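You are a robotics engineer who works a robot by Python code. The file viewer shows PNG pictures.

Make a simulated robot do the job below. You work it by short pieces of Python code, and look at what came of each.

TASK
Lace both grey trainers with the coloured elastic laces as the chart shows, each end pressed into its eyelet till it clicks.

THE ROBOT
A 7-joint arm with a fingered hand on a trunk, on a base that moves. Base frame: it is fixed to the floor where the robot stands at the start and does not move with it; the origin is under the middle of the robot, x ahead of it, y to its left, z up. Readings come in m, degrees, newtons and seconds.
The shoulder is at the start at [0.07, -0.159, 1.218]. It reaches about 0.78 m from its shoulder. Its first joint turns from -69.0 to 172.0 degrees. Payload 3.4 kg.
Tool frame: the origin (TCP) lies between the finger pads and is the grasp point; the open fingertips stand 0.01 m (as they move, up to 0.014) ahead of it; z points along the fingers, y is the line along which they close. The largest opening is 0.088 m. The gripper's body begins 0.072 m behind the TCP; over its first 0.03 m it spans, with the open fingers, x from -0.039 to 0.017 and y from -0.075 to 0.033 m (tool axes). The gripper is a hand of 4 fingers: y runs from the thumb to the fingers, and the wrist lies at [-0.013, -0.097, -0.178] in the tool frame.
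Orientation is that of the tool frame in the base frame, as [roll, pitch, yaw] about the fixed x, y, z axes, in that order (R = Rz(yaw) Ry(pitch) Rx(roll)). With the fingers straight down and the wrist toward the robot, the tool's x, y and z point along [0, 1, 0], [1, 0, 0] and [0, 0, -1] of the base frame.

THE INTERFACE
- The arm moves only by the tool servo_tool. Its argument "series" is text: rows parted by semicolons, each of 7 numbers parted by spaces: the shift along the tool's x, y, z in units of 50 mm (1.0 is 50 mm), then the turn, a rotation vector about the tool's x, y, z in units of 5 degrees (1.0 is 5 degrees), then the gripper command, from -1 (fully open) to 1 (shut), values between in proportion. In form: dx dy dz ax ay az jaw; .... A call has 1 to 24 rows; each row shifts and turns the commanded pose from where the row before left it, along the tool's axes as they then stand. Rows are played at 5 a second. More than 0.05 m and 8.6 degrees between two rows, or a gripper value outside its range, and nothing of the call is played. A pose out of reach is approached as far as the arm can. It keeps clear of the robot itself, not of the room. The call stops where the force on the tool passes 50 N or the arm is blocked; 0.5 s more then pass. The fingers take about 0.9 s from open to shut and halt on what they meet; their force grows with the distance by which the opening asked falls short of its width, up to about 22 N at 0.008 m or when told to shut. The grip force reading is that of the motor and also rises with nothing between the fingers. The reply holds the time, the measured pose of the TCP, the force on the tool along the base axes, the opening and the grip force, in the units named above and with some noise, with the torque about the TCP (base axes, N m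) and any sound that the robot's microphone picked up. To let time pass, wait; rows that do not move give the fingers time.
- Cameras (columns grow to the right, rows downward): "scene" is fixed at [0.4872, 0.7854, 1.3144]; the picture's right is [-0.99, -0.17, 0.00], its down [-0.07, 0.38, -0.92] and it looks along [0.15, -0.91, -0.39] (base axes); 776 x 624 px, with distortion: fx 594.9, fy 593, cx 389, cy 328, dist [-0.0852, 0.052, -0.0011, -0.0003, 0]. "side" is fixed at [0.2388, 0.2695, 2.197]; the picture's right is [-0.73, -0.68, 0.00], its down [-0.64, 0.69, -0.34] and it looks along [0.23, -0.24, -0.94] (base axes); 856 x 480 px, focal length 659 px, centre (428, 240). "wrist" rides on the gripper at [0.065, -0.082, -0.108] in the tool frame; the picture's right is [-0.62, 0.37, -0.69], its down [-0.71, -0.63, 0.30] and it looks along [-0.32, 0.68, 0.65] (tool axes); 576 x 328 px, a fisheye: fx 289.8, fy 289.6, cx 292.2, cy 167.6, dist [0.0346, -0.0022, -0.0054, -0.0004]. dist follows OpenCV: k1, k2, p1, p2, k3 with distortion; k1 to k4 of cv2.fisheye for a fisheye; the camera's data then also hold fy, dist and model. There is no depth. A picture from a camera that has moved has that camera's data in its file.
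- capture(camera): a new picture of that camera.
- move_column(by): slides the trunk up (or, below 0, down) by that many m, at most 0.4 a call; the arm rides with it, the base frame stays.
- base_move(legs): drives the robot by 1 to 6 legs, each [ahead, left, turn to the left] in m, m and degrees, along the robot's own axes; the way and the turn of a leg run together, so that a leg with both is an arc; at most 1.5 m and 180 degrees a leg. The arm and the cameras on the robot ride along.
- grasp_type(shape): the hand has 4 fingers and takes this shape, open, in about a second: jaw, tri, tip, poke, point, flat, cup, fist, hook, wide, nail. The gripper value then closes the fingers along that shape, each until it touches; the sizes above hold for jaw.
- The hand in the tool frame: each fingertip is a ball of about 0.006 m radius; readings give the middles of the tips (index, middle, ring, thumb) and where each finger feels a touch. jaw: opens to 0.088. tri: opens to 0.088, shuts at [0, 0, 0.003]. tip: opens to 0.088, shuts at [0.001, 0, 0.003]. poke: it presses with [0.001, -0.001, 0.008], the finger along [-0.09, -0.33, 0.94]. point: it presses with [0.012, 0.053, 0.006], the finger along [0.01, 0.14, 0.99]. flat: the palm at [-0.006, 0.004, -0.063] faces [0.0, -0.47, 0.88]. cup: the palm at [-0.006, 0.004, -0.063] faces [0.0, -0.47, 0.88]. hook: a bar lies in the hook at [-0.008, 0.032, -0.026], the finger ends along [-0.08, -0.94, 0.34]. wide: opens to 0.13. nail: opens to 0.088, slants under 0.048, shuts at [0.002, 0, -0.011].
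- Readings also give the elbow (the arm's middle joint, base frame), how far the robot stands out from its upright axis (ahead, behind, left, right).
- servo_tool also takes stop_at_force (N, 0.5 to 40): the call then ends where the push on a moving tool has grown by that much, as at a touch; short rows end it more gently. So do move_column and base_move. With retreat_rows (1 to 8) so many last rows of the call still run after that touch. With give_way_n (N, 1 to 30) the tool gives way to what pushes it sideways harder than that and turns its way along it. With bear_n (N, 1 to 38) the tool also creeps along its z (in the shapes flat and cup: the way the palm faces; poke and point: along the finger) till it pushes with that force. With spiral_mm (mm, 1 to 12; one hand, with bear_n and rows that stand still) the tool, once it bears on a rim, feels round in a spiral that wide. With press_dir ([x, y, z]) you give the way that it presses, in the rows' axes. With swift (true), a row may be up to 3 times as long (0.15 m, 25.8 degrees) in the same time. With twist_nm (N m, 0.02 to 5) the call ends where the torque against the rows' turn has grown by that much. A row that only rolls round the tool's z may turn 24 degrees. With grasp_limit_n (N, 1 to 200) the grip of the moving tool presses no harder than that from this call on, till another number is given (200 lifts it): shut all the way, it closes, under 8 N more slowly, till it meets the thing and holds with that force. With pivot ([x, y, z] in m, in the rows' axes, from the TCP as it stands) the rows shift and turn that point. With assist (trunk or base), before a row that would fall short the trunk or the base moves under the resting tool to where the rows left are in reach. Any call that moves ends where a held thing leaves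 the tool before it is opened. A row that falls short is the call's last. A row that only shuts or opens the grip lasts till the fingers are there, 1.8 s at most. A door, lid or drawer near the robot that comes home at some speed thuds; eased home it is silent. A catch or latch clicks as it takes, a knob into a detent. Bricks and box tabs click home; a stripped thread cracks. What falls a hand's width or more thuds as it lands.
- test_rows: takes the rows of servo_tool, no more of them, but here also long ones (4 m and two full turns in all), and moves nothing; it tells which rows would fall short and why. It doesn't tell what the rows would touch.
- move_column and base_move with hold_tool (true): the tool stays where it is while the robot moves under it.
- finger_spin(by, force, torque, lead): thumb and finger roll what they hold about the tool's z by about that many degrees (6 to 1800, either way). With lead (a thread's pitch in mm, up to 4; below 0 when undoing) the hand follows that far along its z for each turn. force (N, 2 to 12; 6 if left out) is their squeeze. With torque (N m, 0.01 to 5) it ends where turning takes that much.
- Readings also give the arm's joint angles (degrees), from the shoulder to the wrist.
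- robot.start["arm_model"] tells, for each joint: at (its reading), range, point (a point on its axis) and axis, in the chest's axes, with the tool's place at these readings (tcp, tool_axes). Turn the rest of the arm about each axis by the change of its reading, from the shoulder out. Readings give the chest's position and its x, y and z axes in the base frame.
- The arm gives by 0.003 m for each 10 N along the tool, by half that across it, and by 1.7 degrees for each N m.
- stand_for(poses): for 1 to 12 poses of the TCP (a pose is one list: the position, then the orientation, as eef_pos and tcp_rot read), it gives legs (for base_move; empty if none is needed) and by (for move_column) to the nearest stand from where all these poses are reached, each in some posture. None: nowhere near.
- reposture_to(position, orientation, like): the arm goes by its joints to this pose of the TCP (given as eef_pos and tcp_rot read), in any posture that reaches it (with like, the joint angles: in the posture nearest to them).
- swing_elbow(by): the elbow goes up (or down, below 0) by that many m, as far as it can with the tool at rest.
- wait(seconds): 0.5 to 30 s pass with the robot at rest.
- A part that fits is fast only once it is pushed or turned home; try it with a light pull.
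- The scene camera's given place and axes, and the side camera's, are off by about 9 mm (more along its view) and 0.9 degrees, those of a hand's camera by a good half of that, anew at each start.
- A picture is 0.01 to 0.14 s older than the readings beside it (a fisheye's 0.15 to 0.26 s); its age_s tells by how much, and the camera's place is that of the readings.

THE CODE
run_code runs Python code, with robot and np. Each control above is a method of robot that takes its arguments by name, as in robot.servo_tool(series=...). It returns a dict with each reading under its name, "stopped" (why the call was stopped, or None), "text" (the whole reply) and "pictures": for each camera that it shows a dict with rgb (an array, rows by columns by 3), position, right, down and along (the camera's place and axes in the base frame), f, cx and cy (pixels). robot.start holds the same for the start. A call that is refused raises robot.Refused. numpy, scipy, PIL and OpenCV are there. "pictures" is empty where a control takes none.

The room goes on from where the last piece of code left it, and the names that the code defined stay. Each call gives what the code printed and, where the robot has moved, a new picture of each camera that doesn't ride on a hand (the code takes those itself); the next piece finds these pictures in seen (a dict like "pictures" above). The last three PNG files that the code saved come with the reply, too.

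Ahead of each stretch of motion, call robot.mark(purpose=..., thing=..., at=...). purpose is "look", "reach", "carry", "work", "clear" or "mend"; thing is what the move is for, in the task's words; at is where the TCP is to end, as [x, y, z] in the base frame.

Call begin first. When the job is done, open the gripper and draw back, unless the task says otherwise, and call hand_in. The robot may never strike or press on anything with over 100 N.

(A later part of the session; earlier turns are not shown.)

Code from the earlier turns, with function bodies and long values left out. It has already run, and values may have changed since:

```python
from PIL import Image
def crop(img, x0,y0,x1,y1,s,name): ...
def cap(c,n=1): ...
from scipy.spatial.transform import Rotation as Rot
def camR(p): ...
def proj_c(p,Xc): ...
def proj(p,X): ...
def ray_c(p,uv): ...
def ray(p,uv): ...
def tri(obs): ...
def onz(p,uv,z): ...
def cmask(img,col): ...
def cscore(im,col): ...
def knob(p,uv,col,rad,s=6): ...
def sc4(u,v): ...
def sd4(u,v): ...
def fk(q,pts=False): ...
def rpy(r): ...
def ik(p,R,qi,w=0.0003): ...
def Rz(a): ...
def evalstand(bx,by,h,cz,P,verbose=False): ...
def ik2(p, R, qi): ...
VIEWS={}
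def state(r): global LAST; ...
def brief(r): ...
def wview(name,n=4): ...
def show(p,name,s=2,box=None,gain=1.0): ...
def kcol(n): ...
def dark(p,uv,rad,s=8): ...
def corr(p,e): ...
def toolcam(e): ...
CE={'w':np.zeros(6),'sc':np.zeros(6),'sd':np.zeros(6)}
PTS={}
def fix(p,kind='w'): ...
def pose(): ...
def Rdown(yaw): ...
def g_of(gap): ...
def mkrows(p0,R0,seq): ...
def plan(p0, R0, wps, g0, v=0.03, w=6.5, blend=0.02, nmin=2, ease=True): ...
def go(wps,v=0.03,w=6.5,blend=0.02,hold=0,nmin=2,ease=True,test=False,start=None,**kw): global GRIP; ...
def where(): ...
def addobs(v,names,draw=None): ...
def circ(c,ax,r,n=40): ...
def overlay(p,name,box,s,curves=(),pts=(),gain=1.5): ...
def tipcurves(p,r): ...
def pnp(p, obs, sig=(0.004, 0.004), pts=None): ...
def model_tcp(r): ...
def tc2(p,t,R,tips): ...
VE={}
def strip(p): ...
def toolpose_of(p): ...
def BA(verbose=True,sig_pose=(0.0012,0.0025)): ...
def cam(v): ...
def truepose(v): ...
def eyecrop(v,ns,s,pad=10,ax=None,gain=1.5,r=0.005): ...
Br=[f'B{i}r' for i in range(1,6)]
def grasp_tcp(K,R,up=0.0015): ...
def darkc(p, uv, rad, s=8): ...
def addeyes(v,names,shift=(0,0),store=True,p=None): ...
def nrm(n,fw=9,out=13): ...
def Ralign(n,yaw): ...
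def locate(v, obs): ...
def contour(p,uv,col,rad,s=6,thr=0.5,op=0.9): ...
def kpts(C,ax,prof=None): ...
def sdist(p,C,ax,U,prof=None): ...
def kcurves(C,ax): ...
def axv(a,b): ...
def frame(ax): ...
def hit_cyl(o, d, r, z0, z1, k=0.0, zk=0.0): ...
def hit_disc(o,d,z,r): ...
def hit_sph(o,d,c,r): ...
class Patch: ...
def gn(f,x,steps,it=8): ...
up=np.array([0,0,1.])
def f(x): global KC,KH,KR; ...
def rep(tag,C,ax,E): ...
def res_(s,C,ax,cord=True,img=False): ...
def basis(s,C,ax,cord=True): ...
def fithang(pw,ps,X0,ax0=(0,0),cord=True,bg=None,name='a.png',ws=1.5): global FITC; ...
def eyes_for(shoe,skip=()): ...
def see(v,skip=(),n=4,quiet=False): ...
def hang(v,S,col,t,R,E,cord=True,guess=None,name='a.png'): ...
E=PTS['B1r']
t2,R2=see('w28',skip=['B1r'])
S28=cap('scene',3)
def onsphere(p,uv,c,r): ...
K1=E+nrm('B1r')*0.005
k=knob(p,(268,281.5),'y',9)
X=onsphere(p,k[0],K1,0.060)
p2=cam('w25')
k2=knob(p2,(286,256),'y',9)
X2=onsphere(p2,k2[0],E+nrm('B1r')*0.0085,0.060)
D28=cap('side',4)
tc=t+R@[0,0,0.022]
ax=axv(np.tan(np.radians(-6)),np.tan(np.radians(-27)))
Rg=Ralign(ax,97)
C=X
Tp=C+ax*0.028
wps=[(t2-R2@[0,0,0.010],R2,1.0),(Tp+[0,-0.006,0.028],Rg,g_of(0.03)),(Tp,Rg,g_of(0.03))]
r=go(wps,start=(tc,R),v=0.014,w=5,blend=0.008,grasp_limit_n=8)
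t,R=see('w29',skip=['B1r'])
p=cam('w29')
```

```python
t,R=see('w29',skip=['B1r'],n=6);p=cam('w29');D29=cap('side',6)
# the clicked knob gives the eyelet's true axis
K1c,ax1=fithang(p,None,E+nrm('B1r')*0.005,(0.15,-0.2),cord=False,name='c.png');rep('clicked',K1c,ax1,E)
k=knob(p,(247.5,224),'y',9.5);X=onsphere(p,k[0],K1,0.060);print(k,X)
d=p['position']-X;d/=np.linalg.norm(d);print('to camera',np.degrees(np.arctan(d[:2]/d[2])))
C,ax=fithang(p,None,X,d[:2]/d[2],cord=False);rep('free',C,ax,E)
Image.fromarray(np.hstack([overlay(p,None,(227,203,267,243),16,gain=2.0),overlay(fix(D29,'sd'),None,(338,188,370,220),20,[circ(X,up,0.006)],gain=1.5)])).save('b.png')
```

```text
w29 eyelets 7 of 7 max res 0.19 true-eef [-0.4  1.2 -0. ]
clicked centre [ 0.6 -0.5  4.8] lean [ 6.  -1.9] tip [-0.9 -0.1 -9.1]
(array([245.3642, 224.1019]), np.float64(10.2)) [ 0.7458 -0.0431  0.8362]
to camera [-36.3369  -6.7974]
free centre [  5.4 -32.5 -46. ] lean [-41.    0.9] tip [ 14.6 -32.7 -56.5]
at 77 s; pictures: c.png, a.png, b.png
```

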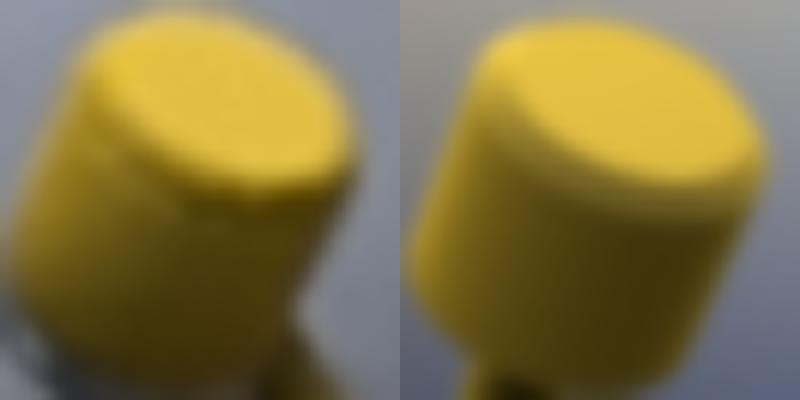

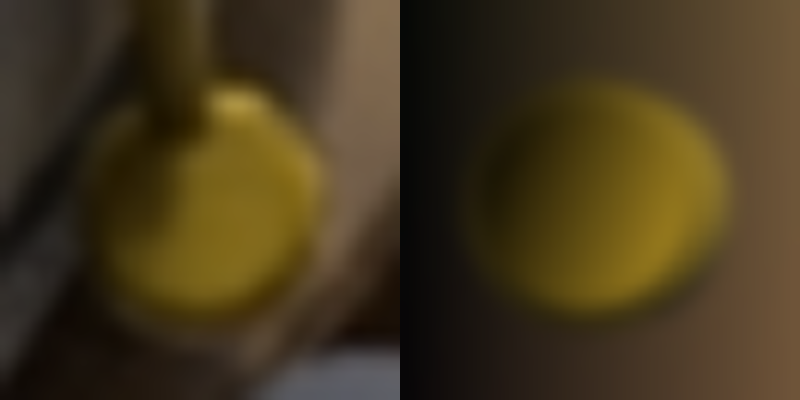

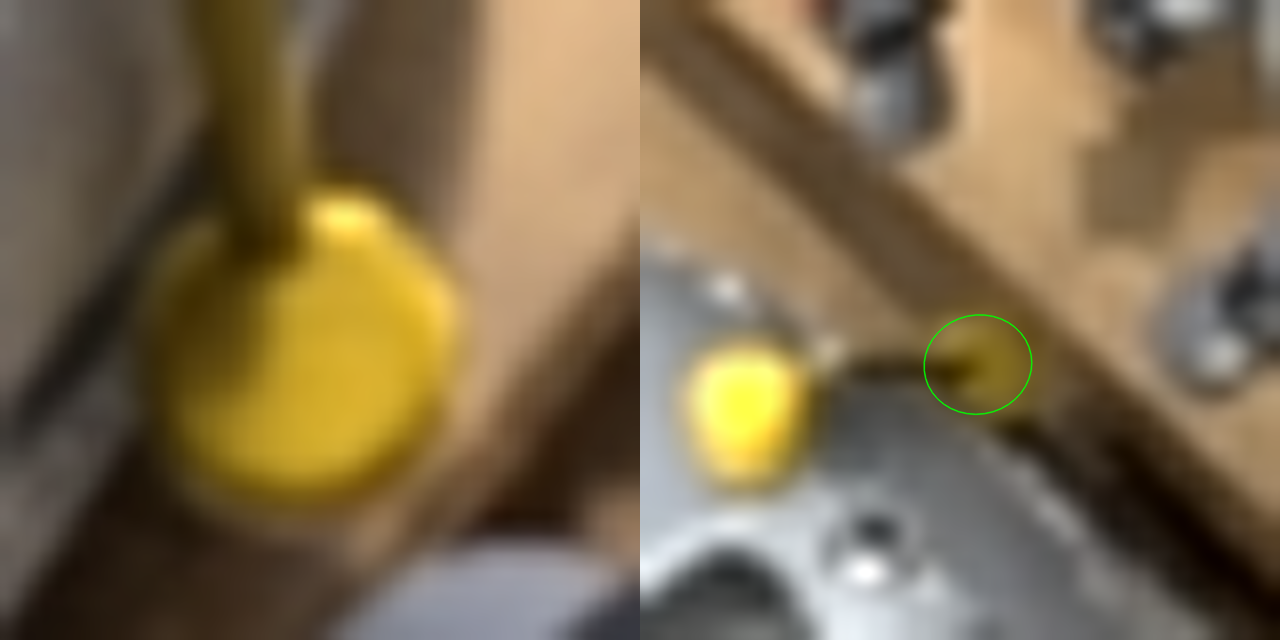

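```python
ims=[overlay(p,None,(227,203,267,243),12,gain=2.0)]
for i in range(2):
    r=state(robot.wait(seconds=1.0));p_=cap('wrist',4);ims.append(overlay(p_,None,(227,203,267,243),12,gain=2.0))
Image.fromarray(np.hstack(ims)).save('b.png')
```

```text
at 79 s; pictures: scene, side, b.png
```

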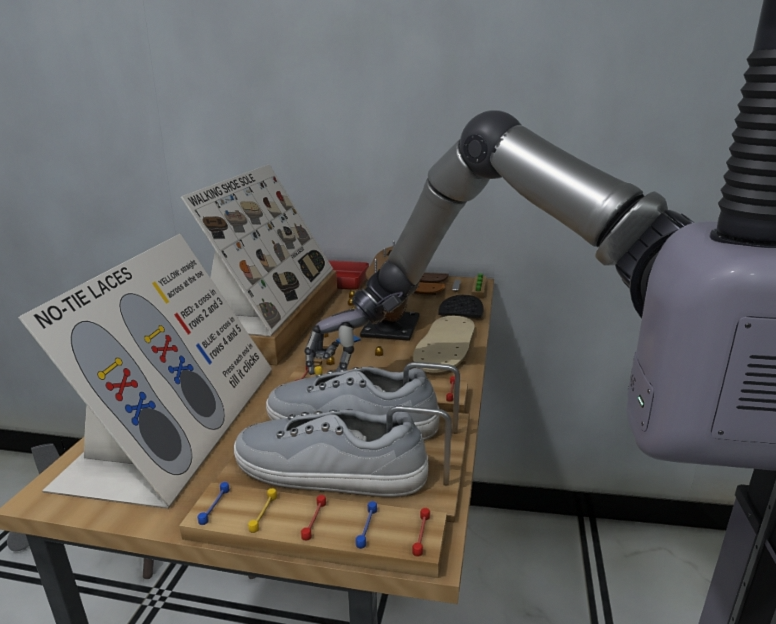

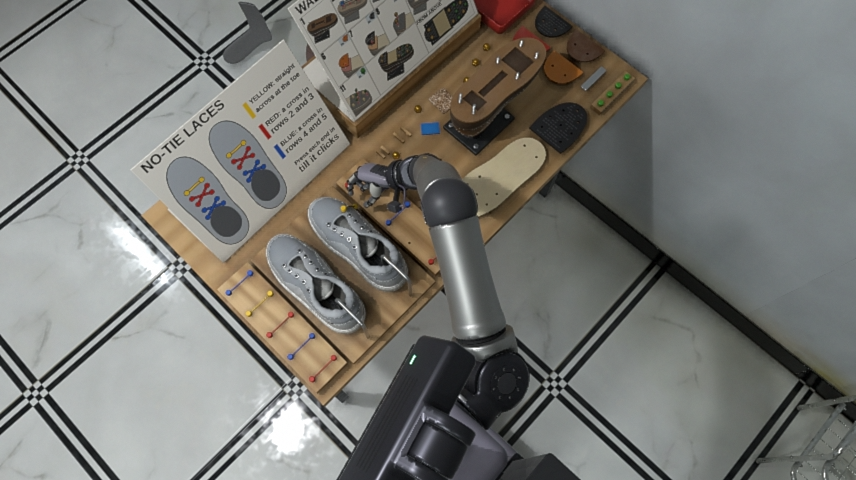

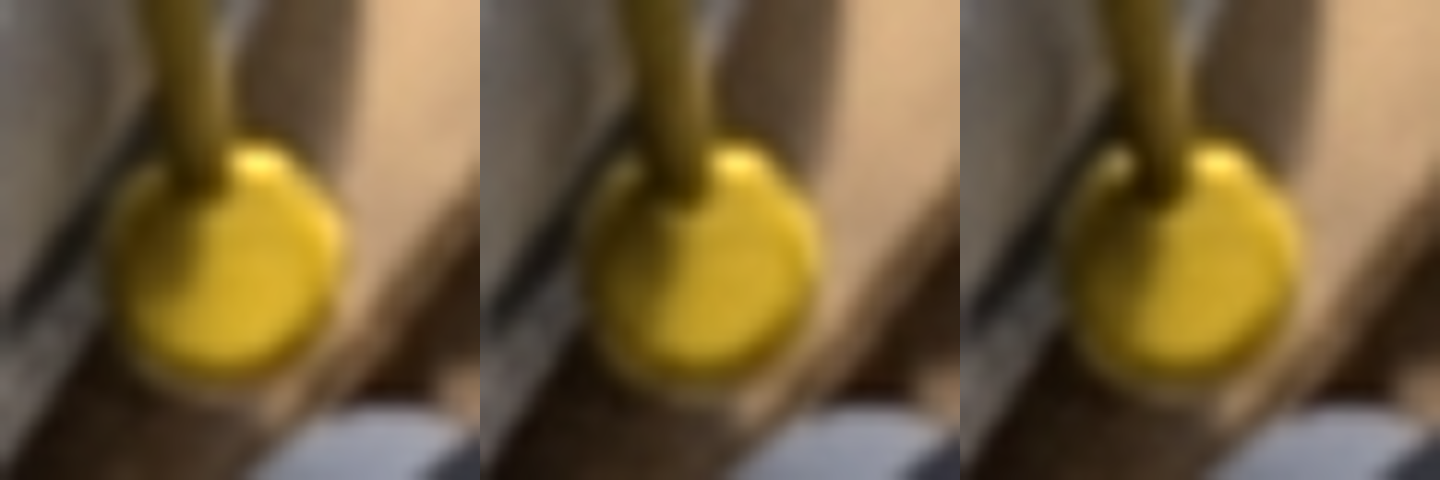

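```python
from scipy.spatial import cKDTree
def shoecloud(y0,x0):
    xs=np.array([0.545,0.555,0.58,0.61,0.64,0.665,0.68,0.70,0.72,0.74,0.77,0.795,0.81,0.818])+x0
    w=np.array([0.008,0.024,0.036,0.039,0.040,0.042,0.043,0.046,0.048,0.048,0.043,0.032,0.018,0.004])
    h=np.array([0.89,0.918,0.915,0.902,0.902,0.912,0.909,0.900,0.892,0.883,0.875,0.868,0.858,0.845]);P=[]
    for x in np.arange(xs[0],xs[-1],0.002):
        W=np.interp(x,xs,w);H=np.interp(x,xs,h);yc=y0+0.018*(0.74-x)
        for a in np.linspace(0.001,np.pi-0.001,90):
            c,s=np.cos(a),np.sin(a);P.append([x,yc+W*np.sign(c)*abs(c)**0.85,0.836+(H-0.836)*s**0.85])
        for z in np.arange(0.812,0.836,0.003): P+=[[x,yc+W,z],[x,yc-W,z]]
    for x in np.arange(0.512,0.595,0.003): P+=[[x+x0,y0+0.003+d,0.927] for d in(-0.004,0.004)]
    for z in np.arange(0.81,0.927,0.003): P+=[[0.512+x0,y0+0.003,z],[0.593+x0,y0+0.003,z]]
    return np.array(P)
print('hook',tri([(cam('sc'),sc4(885,268)),(cam('sd'),sd4(552,645))]),tri([(cam('sc'),sc4(1110,285)),(cam('sd'),sd4(645,738))]))
print('chart',tri([(cam('sc'),(10+632/4,220+1148/4)),(cam('sd'),sd4(98,487))])[0],tri([(cam('sc'),(180,234)),(cam('sd'),(285,39))])[0],'table',tri([(cam('sc'),(459,587)),(cam('sd'),sd4(495,1060))])[0])
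ENV=[shoecloud(0.0122,0),shoecloud(0.1402,0.002)]
gx,gy=np.meshgrid(np.arange(0.505,0.83,0.003),np.r_[np.arange(-0.145,-0.052,0.003),np.arange(0.207,0.30,0.003)]);ENV.append(np.c_[gx.ravel(),gy.ravel(),np.full(gx.size,0.822)])
gx,gy=np.meshgrid(np.arange(0.48,1.0,0.008),np.arange(-0.5,0.31,0.008));ENV.append(np.c_[gx.ravel(),gy.ravel(),np.where((gy>-0.05)&(gy<0.2),0.812,np.where(gy<-0.17,0.806,0.798)).ravel()])
gs,gy=np.meshgrid(np.linspace(0,1,60),np.arange(-0.165,0.24,0.005));ENV.append(np.c_[(0.876+0.16*gs).ravel(),gy.ravel(),(0.80+0.255*gs).ravel()])
gx,gy,gz=np.meshgrid(np.arange(0.62,0.72,0.01),np.arange(-0.55,-0.25,0.01),np.arange(0.8,0.96,0.01));ENV.append(np.c_[gx.ravel(),gy.ravel(),gz.ravel()])
ENVT=cKDTree(np.vstack(ENV))
def handS(gap):
    g=gap/2+0.006
    return {'itip':(0,g,0.003,0.006),'idip':(0.002,g+0.007,-0.010,0.007),'ipip':(0.006,g*0.5+0.026,-0.033,0.008),'imcp':(0.008,0.022,-0.075,0.011),
     'ttip':(0,-g,0.003,0.006),'tip':(0,-g-0.005,-0.012,0.0075),'tmcp':(0,-g*0.5-0.022,-0.042,0.010),'tbase':(0,-0.033,-0.070,0.014),
     'mid':(-0.007,-0.003,-0.04,0.006),'ring':(-0.021,-0.005,-0.047,0.006),'midk':(-0.012,0.025,-0.035,0.009),'ringk':(-0.029,0.022,-0.04,0.009),
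     'palm':(-0.011,-0.02,-0.095,0.028),'palm2':(-0.011,-0.05,-0.12,0.03),'cuff':(-0.013,-0.07,-0.145,0.042),'wrist':(-0.013,-0.097,-0.178,0.045),'cam':(0.068,-0.088,-0.114,0.02)}
def clear(T,R,gap=0.024,knobs=()):
    H=handS(gap);A=np.array(list(H.values()));Pw=T+A[:,:3]@R.T;d=ENVT.query(Pw)[0]-A[:,3]
    for K in knobs: d=np.minimum(d,np.linalg.norm(Pw-K,axis=1)-A[:,3]-0.007)
    return {k:round(float(x)*1000) for k,x in zip(H,d)}
def Rpinch(pitch,roll,yaw=0):
    # pinch axis along x (turned by yaw), pitched back by pitch, hand rolled to the right by roll
    return Rz(yaw)@Rot.from_euler('y',-pitch,degrees=True).as_matrix()@Rot.from_euler('x',roll,degrees=True).as_matrix()@Rdown(90)
BK=[PTS[n] for n in PTS if n[0] in 'LR' and n[:2]!='R3']
C=X.copy()
for pi,ro,ya in [(22,33,5),(25,38,5),(30,40,5),(18,28,5)]:
    Rg=Rpinch(pi,ro,ya);T=C-Rg@[0,0,0.003];print(pi,ro,'knob axis in tool',(Rg.T@axv(-0.8,-0.25)).round(2),clear(T,Rg,0.026,BK))
```

```text
hook (array([0.5947, 0.1437, 0.9247]), [array([1.3, 0.4]), array([-0.7, -0.6])]) (array([0.5247, 0.1459, 0.9275]), [array([-0.6, -0.2]), array([0.2, 0.3])])
chart [0.878  0.2403 0.7985] [ 1.0295 -0.1579  1.06  ] table [0.4922 0.3065 0.7978]
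22 33 knob axis in tool [ 0.4  -0.29 -0.87] {'itip': 3, 'idip': 10, 'ipip': 28, 'imcp': 56, 'ttip': 3, 'tip': 9, 'tmcp': 26, 'tbase': 43, 'mid': 25, 'ring': 27, 'midk': 35, 'ringk': 32, 'palm': 45, 'palm2': 43, 'cuff': 46, 'wrist': 41, 'cam': 43}
25 38 knob axis in tool [ 0.48 -0.24 -0.84] {'itip': 3, 'idip': 12, 'ipip': 30, 'imcp': 58, 'ttip': 3, 'tip': 7, 'tmcp': 23, 'tbase': 38, 'mid': 22, 'ring': 25, 'midk': 34, 'ringk': 29, 'palm': 36, 'palm2': 33, 'cuff': 35, 'wrist': 29, 'cam': 49}
30 40 knob axis in tool [ 0.52 -0.16 -0.84] {'itip': 4, 'idip': 12, 'ipip': 31, 'imcp': 59, 'ttip': 3, 'tip': 5, 'tmcp': 18, 'tbase': 32, 'mid': 20, 'ring': 23, 'midk': 33, 'ringk': 29, 'palm': 31, 'palm2': 23, 'cuff': 26, 'wrist': 24, 'cam': 47}
18 28 knob axis in tool [ 0.31 -0.36 -0.88] {'itip': 3, 'idip': 9, 'ipip': 26, 'imcp': 53, 'ttip': 3, 'tip': 10, 'tmcp': 26, 'tbase': 42, 'mid': 28, 'ring': 30, 'midk': 34, 'ringk': 35, 'palm': 53, 'palm2': 56, 'cuff': 58, 'wrist': 54, 'cam': 40}
at 79 s; pictures: none, as the robot has not moved
```

```python
Rg=Rpinch(28,25,5);T=C-Rg@[0,0,0.003];print(clear(T,Rg,0.026,BK));Tp=T-Rg@[0,0,0.016]
print(go([(Tp,Rg,g_of(0.027))],start=(t,R),test=True)['text'])
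r=go([(Tp,Rg,g_of(0.027))],start=(t,R),v=0.008,w=5);brief(r);print(r['fingertips'])
t,R=see('w30',skip=['B1r']);print((t-Tp)*1000);show(VIEWS['w30'],'c.png',2,gain=1.4)
p=cam('w30');overlay(p,'b.png',(210,175,310,260),11,kcurves(C,axv(-0.8,-0.25)),gain=2.0)
```

```text
{'itip': 3, 'idip': 9, 'ipip': 25, 'imcp': 48, 'ttip': 3, 'tip': 8, 'tmcp': 24, 'tbase': 36, 'mid': 27, 'ring': 29, 'midk': 33, 'ringk': 36, 'palm': 49, 'palm2': 45, 'cuff': 47, 'wrist': 63, 'cam': 19}
every row is in reach
fingertips at the last pose, as now bent (base frame): [[0.757, -0.048, 0.86], [0.722, -0.076, 0.88], [0.72, -0.092, 0.879], [0.721, -0.052, 0.84]]
{'stopped': None, 'clock': 80.6, 'eef_pos': [0.7385, -0.0523, 0.8515], 'tcp_rot': [149.5, -21.9, 107.4], 'wrist_force': [0.0, -0.6, 0.5], 'finger_gap': 0.0276, 'finger_force': 0.0, 'joint angles': [122.3, 40.5, -11.2, 94.6, -77.4, 53.4, 41.2]}
   >> joints allow a turn about the tool's z of: [240.0, -290.0]
[[0.0006, 0.0203, 0.0029], [-0.007, -0.0033, -0.0403], [-0.0216, -0.0054, -0.0471], [-0.0006, -0.02, 0.003]]
Traceback (most recent call last):
  File "code49", line 14, in see
    (t,R),res=locate(v,o);e=np.linalg.norm(res,axis=1)
              ~~~~~~^^^^^
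  File "code37", line 9, in locate
    s=least_squares(f,np.zeros(6),x_scale=0.001,loss='soft_l1',f_scale=1.5);VE[v]=s.x
  File "code37", line 8, in f
    return np.r_[((proj(corr(c,CE['w']),X)-U)/0.25).ravel(),e[:3]/0.0015,e[3:]/0.002,(t-b['tcp'])/0.0015]
                   ~~~~^^^^^^^^^^^^^^^^^^^
  File "code3", line 25, in proj
    return proj_c(p,(X-np.array(p['position']))@camR(p).T)
                     ~^~~~~~~~~~~~~~~~~~~~~~~~
ValueError: operands could not be broadcast together with shapes (1,0) (3,)
at 81 s; pictures: scene, side
```

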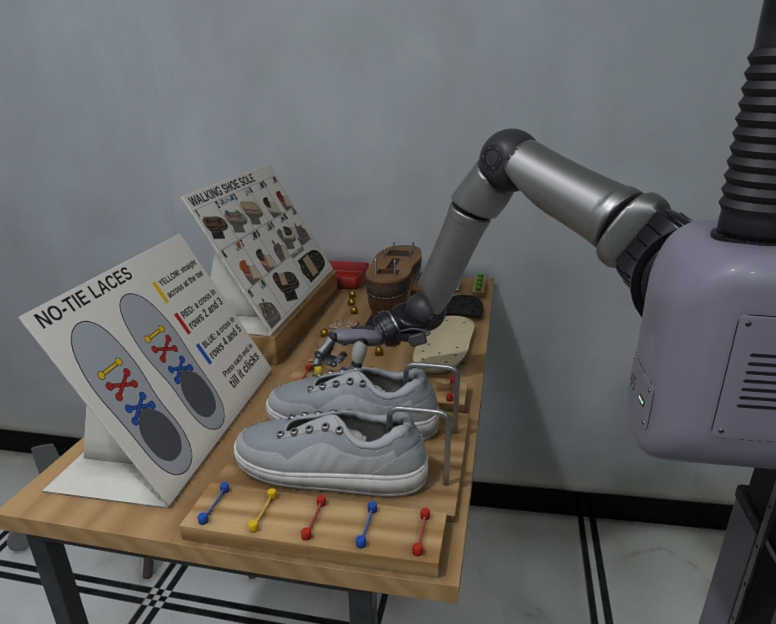

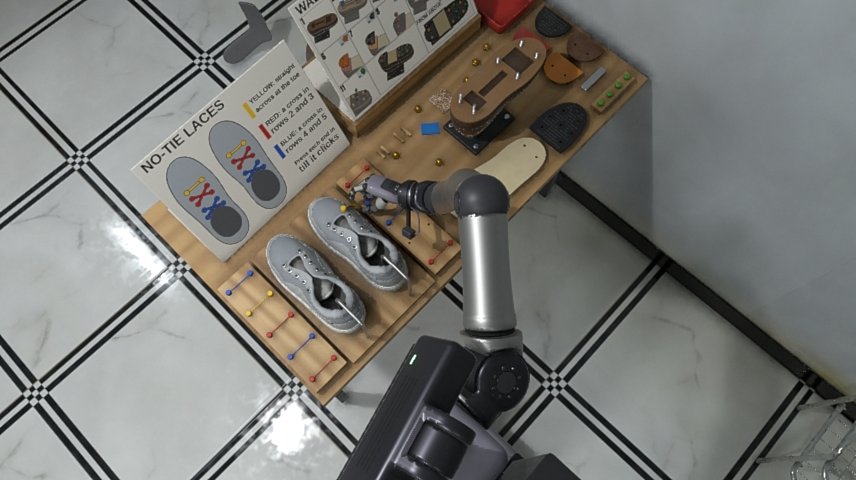

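```python
PTS['KB1r']=K1c.copy()
p=wview('w30',6);VE['w30']=np.zeros(6);p=cam('w30')
cs=kcurves(C,axv(-0.8,-0.25))+kcurves(K1c,ax1)+[c for n in ['R00','R01','R10','R11'] for c in kcurves(PTS[n],up)]+[circ(PTS[m],nrm(m),0.005) for m in Br]
overlay(p,'c.png',(60,60,400,328),4,cs,gain=1.6);overlay(p,'b.png',(210,175,310,260),11,gain=2.0)
```

```text
at 81 s; pictures: c.png, b.png
```

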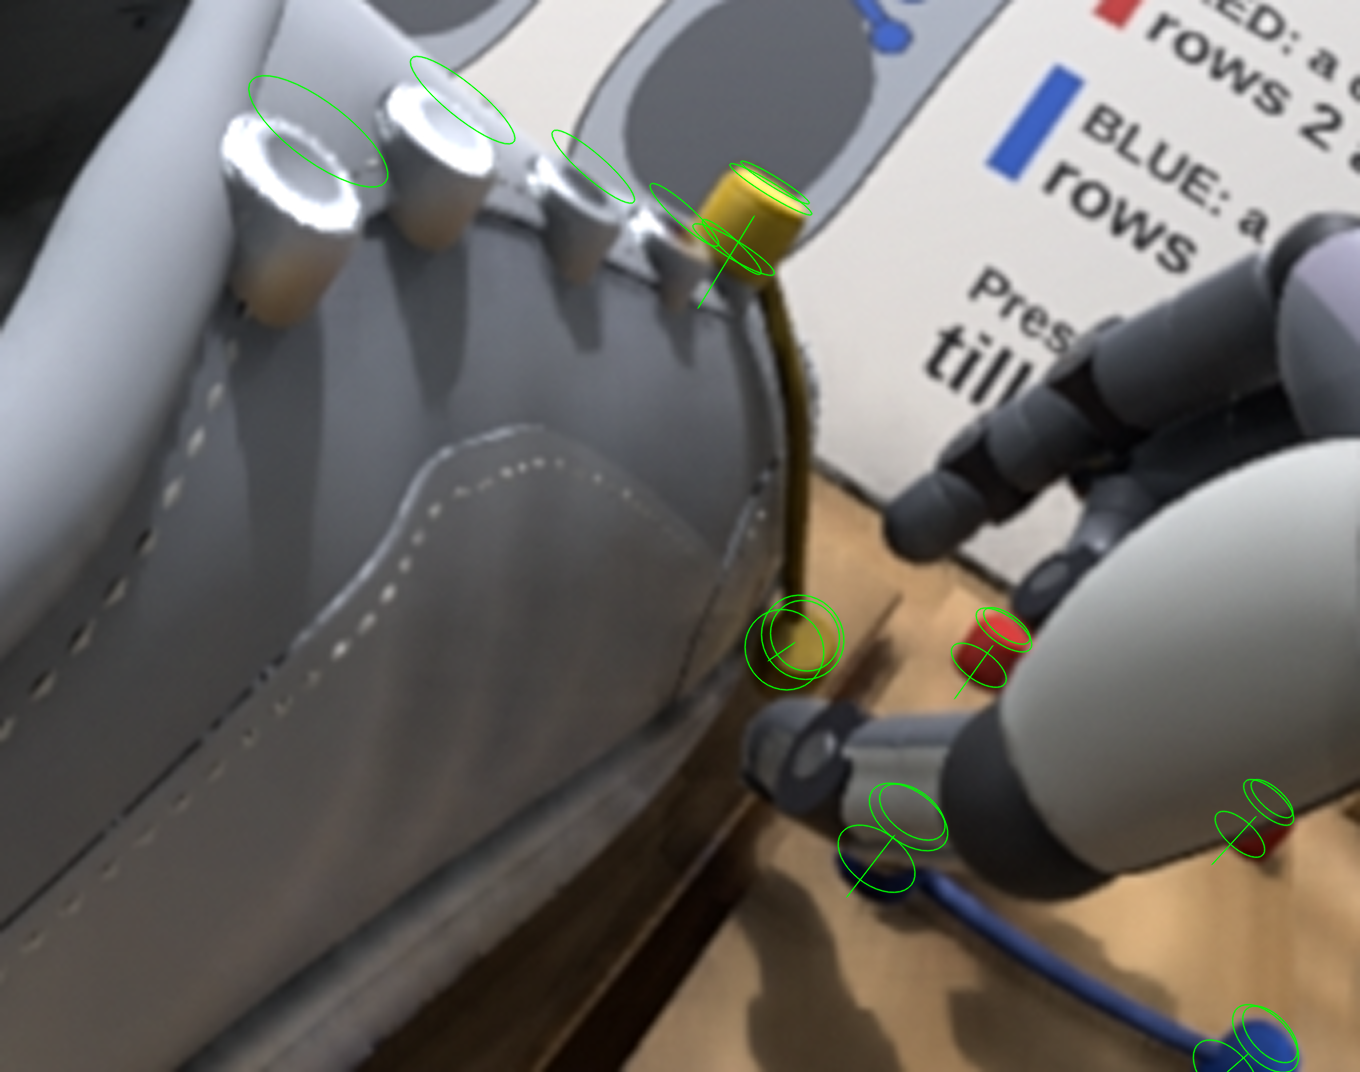

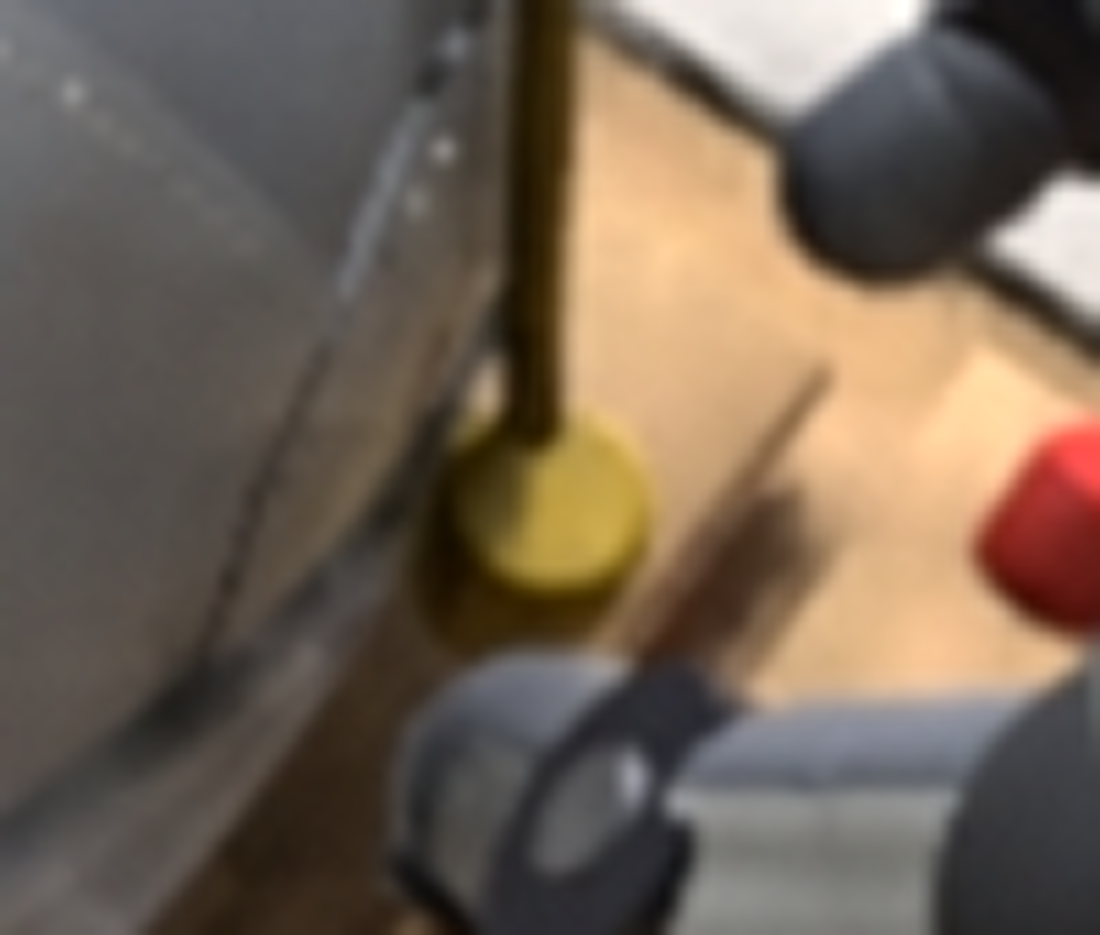

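```python
k1=knob(p,(247,116.6),'y',14)
o={'B5r':np.array([133.9,102.1]),'B4r':np.array([171.4,90.9]),'B3r':np.array([205.4,105.9]),'KB1r':k1[0]}
(t,R),res=locate('w30',o);print(res,(t-Tp)*1000);p=cam('w30')
uv=np.array([257.7,223.6]);X,rs=tri([(p,uv),(cam('w29'),(246.0,223.8))]);print(X,rs,np.linalg.norm(X-K1c),onsphere(p,uv,K1c,0.06))
X=(X+onsphere(p,uv,K1c,0.06))/2
C,ax=fithang(p,None,X,(-0.75,-0.1),cord=False);rep('free',C,ax,E);print('in tool',R.T@(C-t)*1000,R.T@ax)
overlay(p,'b.png',(230,195,290,250),14,kcurves(C,ax),gain=2.0)
```

```text
[[ 0.0288 -0.1663]
 [ 0.036   0.0553]
 [-0.0704 -0.0684]
 [-0.0238  0.4958]] [ 0.2355 -0.3016  0.8998]
[ 0.7471 -0.0433  0.8349] [array([-0.2, -0.2]), array([0.2, 0.2])] 0.061623767515205076 [ 0.7442 -0.0436  0.8368]
free centre [  6.9 -32.7 -46.3] lean [-38.    3.1] tip [ 15.5 -33.2 -57.3]
in tool [-0.261   0.3504 20.4347] [ 0.4949 -0.1789 -0.8503]
at 81 s; pictures: a.png, b.png
```

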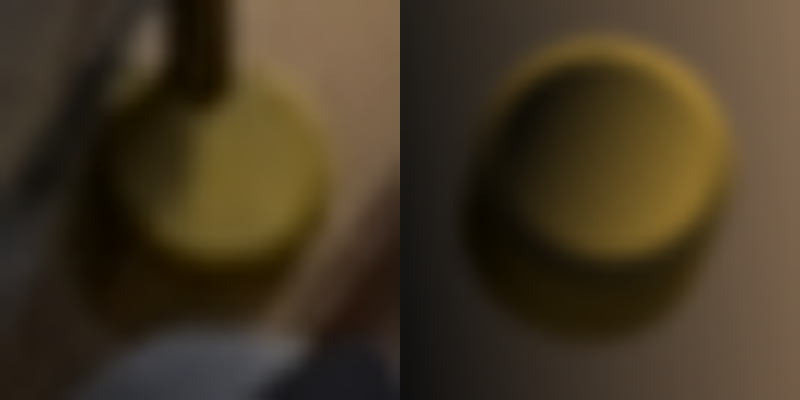

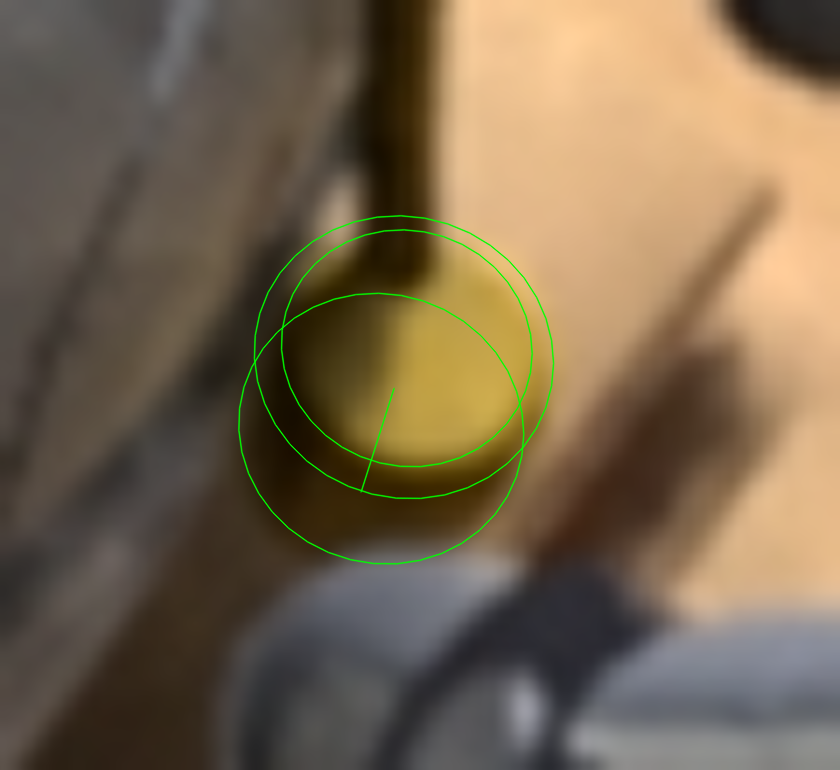

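```python
T=C-R@[0.0003,0,0.003]
r=go([(T,R,g_of(0.024))],start=(t,R),v=0.006);brief(r)
r=go([(T,R,1.0)],start=(T,R),nmin=1,grasp_limit_n=6);brief(r);print(r['fingertips'])
p=wview('w31',4);overlay(p,'b.png',(225,170,325,255),11,gain=2.2)
```

```text
{'stopped': None, 'clock': 81.8, 'eef_pos': [0.7451, -0.0439, 0.8385], 'tcp_rot': [149.7, -21.9, 107.4], 'wrist_force': [-0.5, -0.5, -0.1], 'finger_gap': 0.0238, 'finger_force': 0.1, 'joint angles': [118.4, 39.8, -8.3, 92.5, -75.6, 53.3, 40.2]}
   >> touch: [-, -, -, [0.0038, -0.0204, 0.0072]] | joints allow a turn about the tool's z of: [230.0, -290.0]
{'stopped': None, 'clock': 83.0, 'eef_pos': [0.7454, -0.0427, 0.839], 'tcp_rot': [149.5, -22.0, 107.5], 'wrist_force': [-0.4, -2.5, 0.4], 'finger_gap': 0.0088, 'finger_force': 3.3, 'joint angles': [118.3, 39.8, -8.2, 92.5, -75.5, 53.3, 40.1]}
   >> mean force: [-0.71, -1.26, 0.08] | touch: [[0.0011, 0.005, 0.005], -, -, [-0.0007, -0.0094, 0.0046]] | joints allow a turn about the tool's z of: [230.0, -290.0]
[[0.0005, 0.0082, 0.0029], [-0.0067, -0.0026, -0.042], [-0.021, -0.0057, -0.0486], [-0.0009, -0.0129, 0.0024]]
at 83 s; pictures: scene, side, b.png
```

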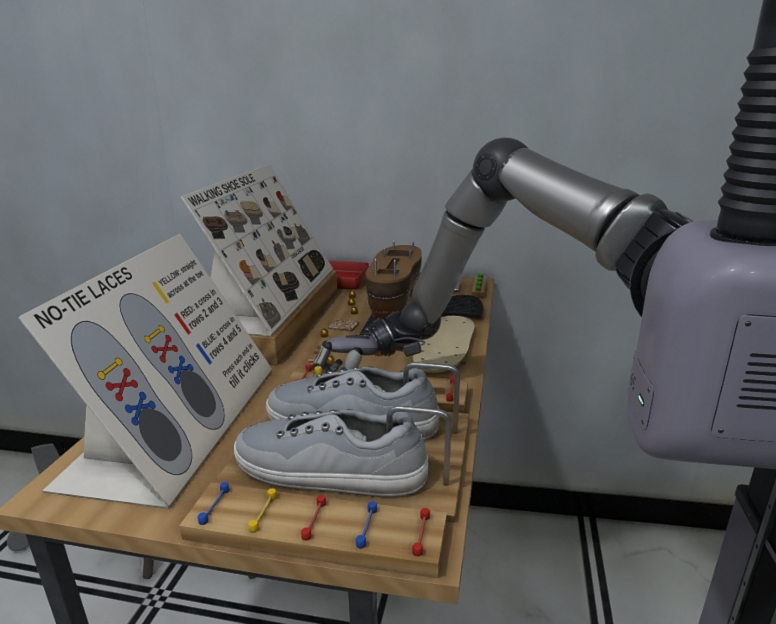

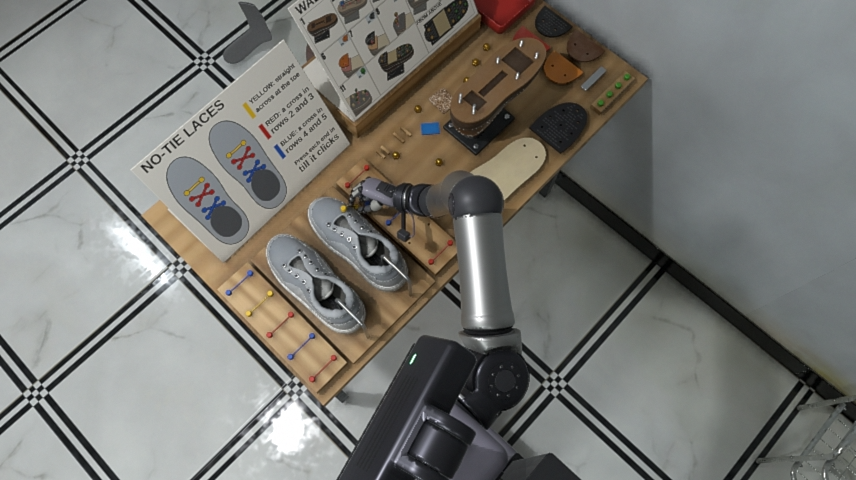

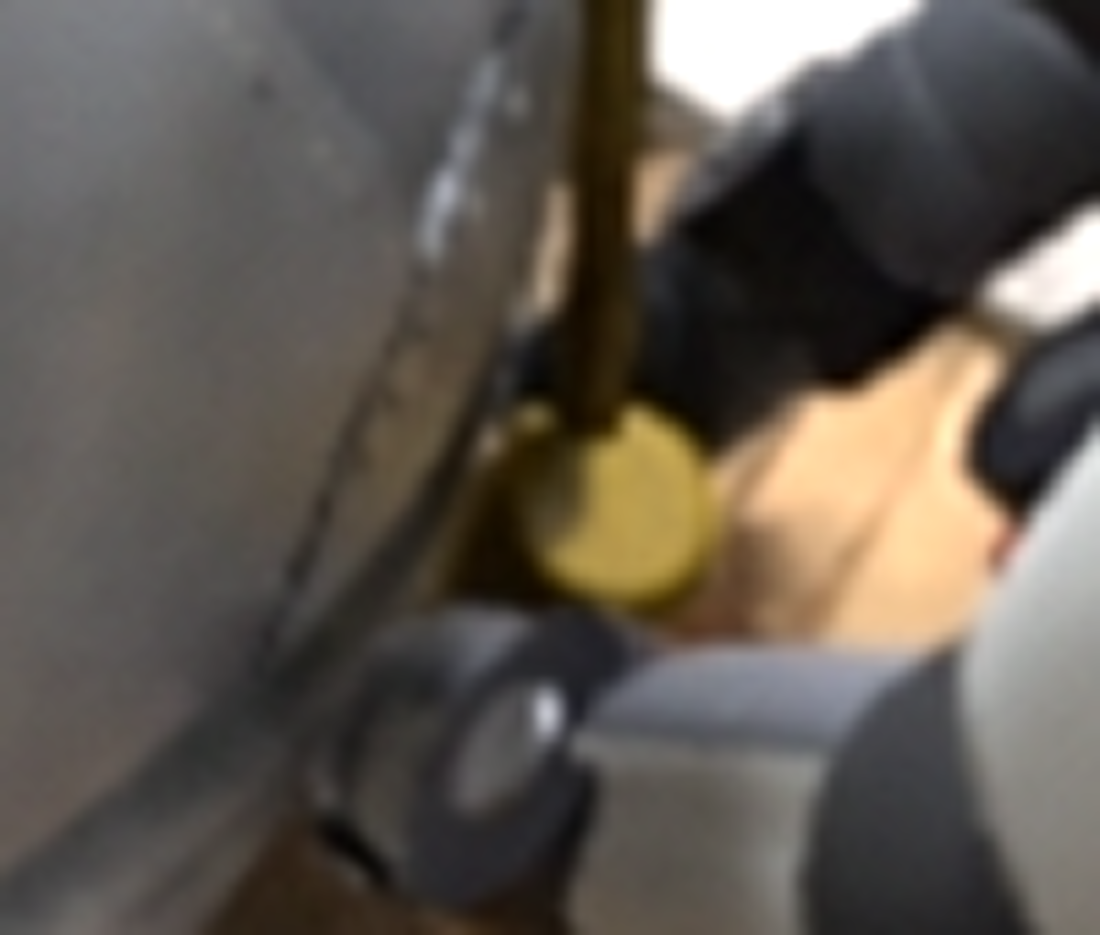

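```python
def Rfor(at,n,yaw):
    R=Rdown(yaw);a=R@at;ax=np.cross(a,n);s=np.linalg.norm(ax)
    return (Rot.from_rotvec(ax/s*np.arctan2(s,a@n)).as_matrix() if s>1e-9 else np.eye(3))@R
def toolview(v):
    p=dict(toolcam(CE['w']));p['avg']=VIEWS[v]['avg'];p['rgb']=VIEWS[v]['rgb'];return p
pt=toolview('w31')
# top face centre and body centre in the tool frame
KT=np.array([0.0,-0.0023,0.0035]);print(proj(pt,KT))
at=np.array([0.36,-0.15,-0.92]);at/=np.linalg.norm(at)
overlay(pt,'b.png',(245,185,305,240),14,kcurves(KT,at),gain=2.2)
E=PTS['B1l'];n=nrm('B1l',5,7);Ri=Rfor(at,n,100);Rm=Rpinch(15,28,8)
Tg=E+n*0.022-Ri@KT
wps=[(T+[0,-0.007,0.012],R,None),([0.745,-0.046,0.888],Rm,None),([0.744,-0.012,0.930],Ri,None),(Tg+[0,-0.004,0.012],Ri,None),(Tg,Ri,None)]
print(Rot.from_matrix(Ri).as_euler('xyz',degrees=True),[clear(np.array(w[0]),w[1],0.012,[K1c]) for w in wps[1:]][-1])
print(go(wps,start=(T,R),test=True)['text'])
robot.mark(purpose='carry',thing='yellow lace',at=Tg.tolist())
r=go(wps,start=(T,R),v=0.014,w=5,blend=0.008,hold=1);brief(r);print(r['fingertips'])
t,R=see('w32',skip=['B1r']);S32=cap('scene',5);print('eyelet in tool',R.T@(E-t)*1000)
p=cam('w32');q=fix(S32,'sc');cs=kcurves(t+R@KT,R@at)+[circ(E,n,0.0023)]
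Image.fromarray(np.vstack([overlay(p,None,(225,185,315,245),10),overlay(p,None,(225,185,315,245),10,cs)])).save('a.png')
Image.fromarray(np.hstack([overlay(q,None,(290,355,328,397),18),overlay(q,None,(290,355,328,397),18,cs)])).save('c.png')
```

```text
[[274.5955 220.371 ]]
[-164.8062  -14.6616   94.8332] {'itip': 19, 'idip': 31, 'ipip': 53, 'imcp': 89, 'ttip': 16, 'tip': 27, 'tmcp': 51, 'tbase': 73, 'mid': 53, 'ring': 51, 'midk': 47, 'ringk': 45, 'palm': 77, 'palm2': 102, 'cuff': 113, 'wrist': 145, 'cam': 129}
every row is in reach
fingertips at the last pose, as now bent (base frame): [[0.751, 0.04, 0.902], [0.753, 0.021, 0.945], [0.753, 0.005, 0.949], [0.731, 0.035, 0.907]]
{'stopped': None, 'clock': 87.1, 'eef_pos': [0.7452, 0.037, 0.9076], 'tcp_rot': [-165.4, -14.7, 95.4], 'wrist_force': [0.2, -0.1, 0.1], 'finger_gap': 0.0073, 'finger_force': 3.3, 'joint angles': [129.1, -5.2, -25.8, 89.8, -111.6, 45.6, 116.0]}
   >> touch: [[0.0008, 0.004, 0.0031], -, -, [0.0005, -0.0072, 0.0027]] | joints allow a turn about the tool's z of: [20.0, -80.0]
[[0.0006, 0.008, 0.0036], [-0.0072, -0.0031, -0.0454], [-0.0211, -0.005, -0.051], [-0.0007, -0.0112, 0.003]]
w32 eyelets 11 of 12 max res 0.42 true-eef [-1.1 -0.7 -0.9]
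eyelet in tool [-7.7049  2.8796 23.5559]
at 87 s; pictures: scene, side, b.png, a.png, c.png
```

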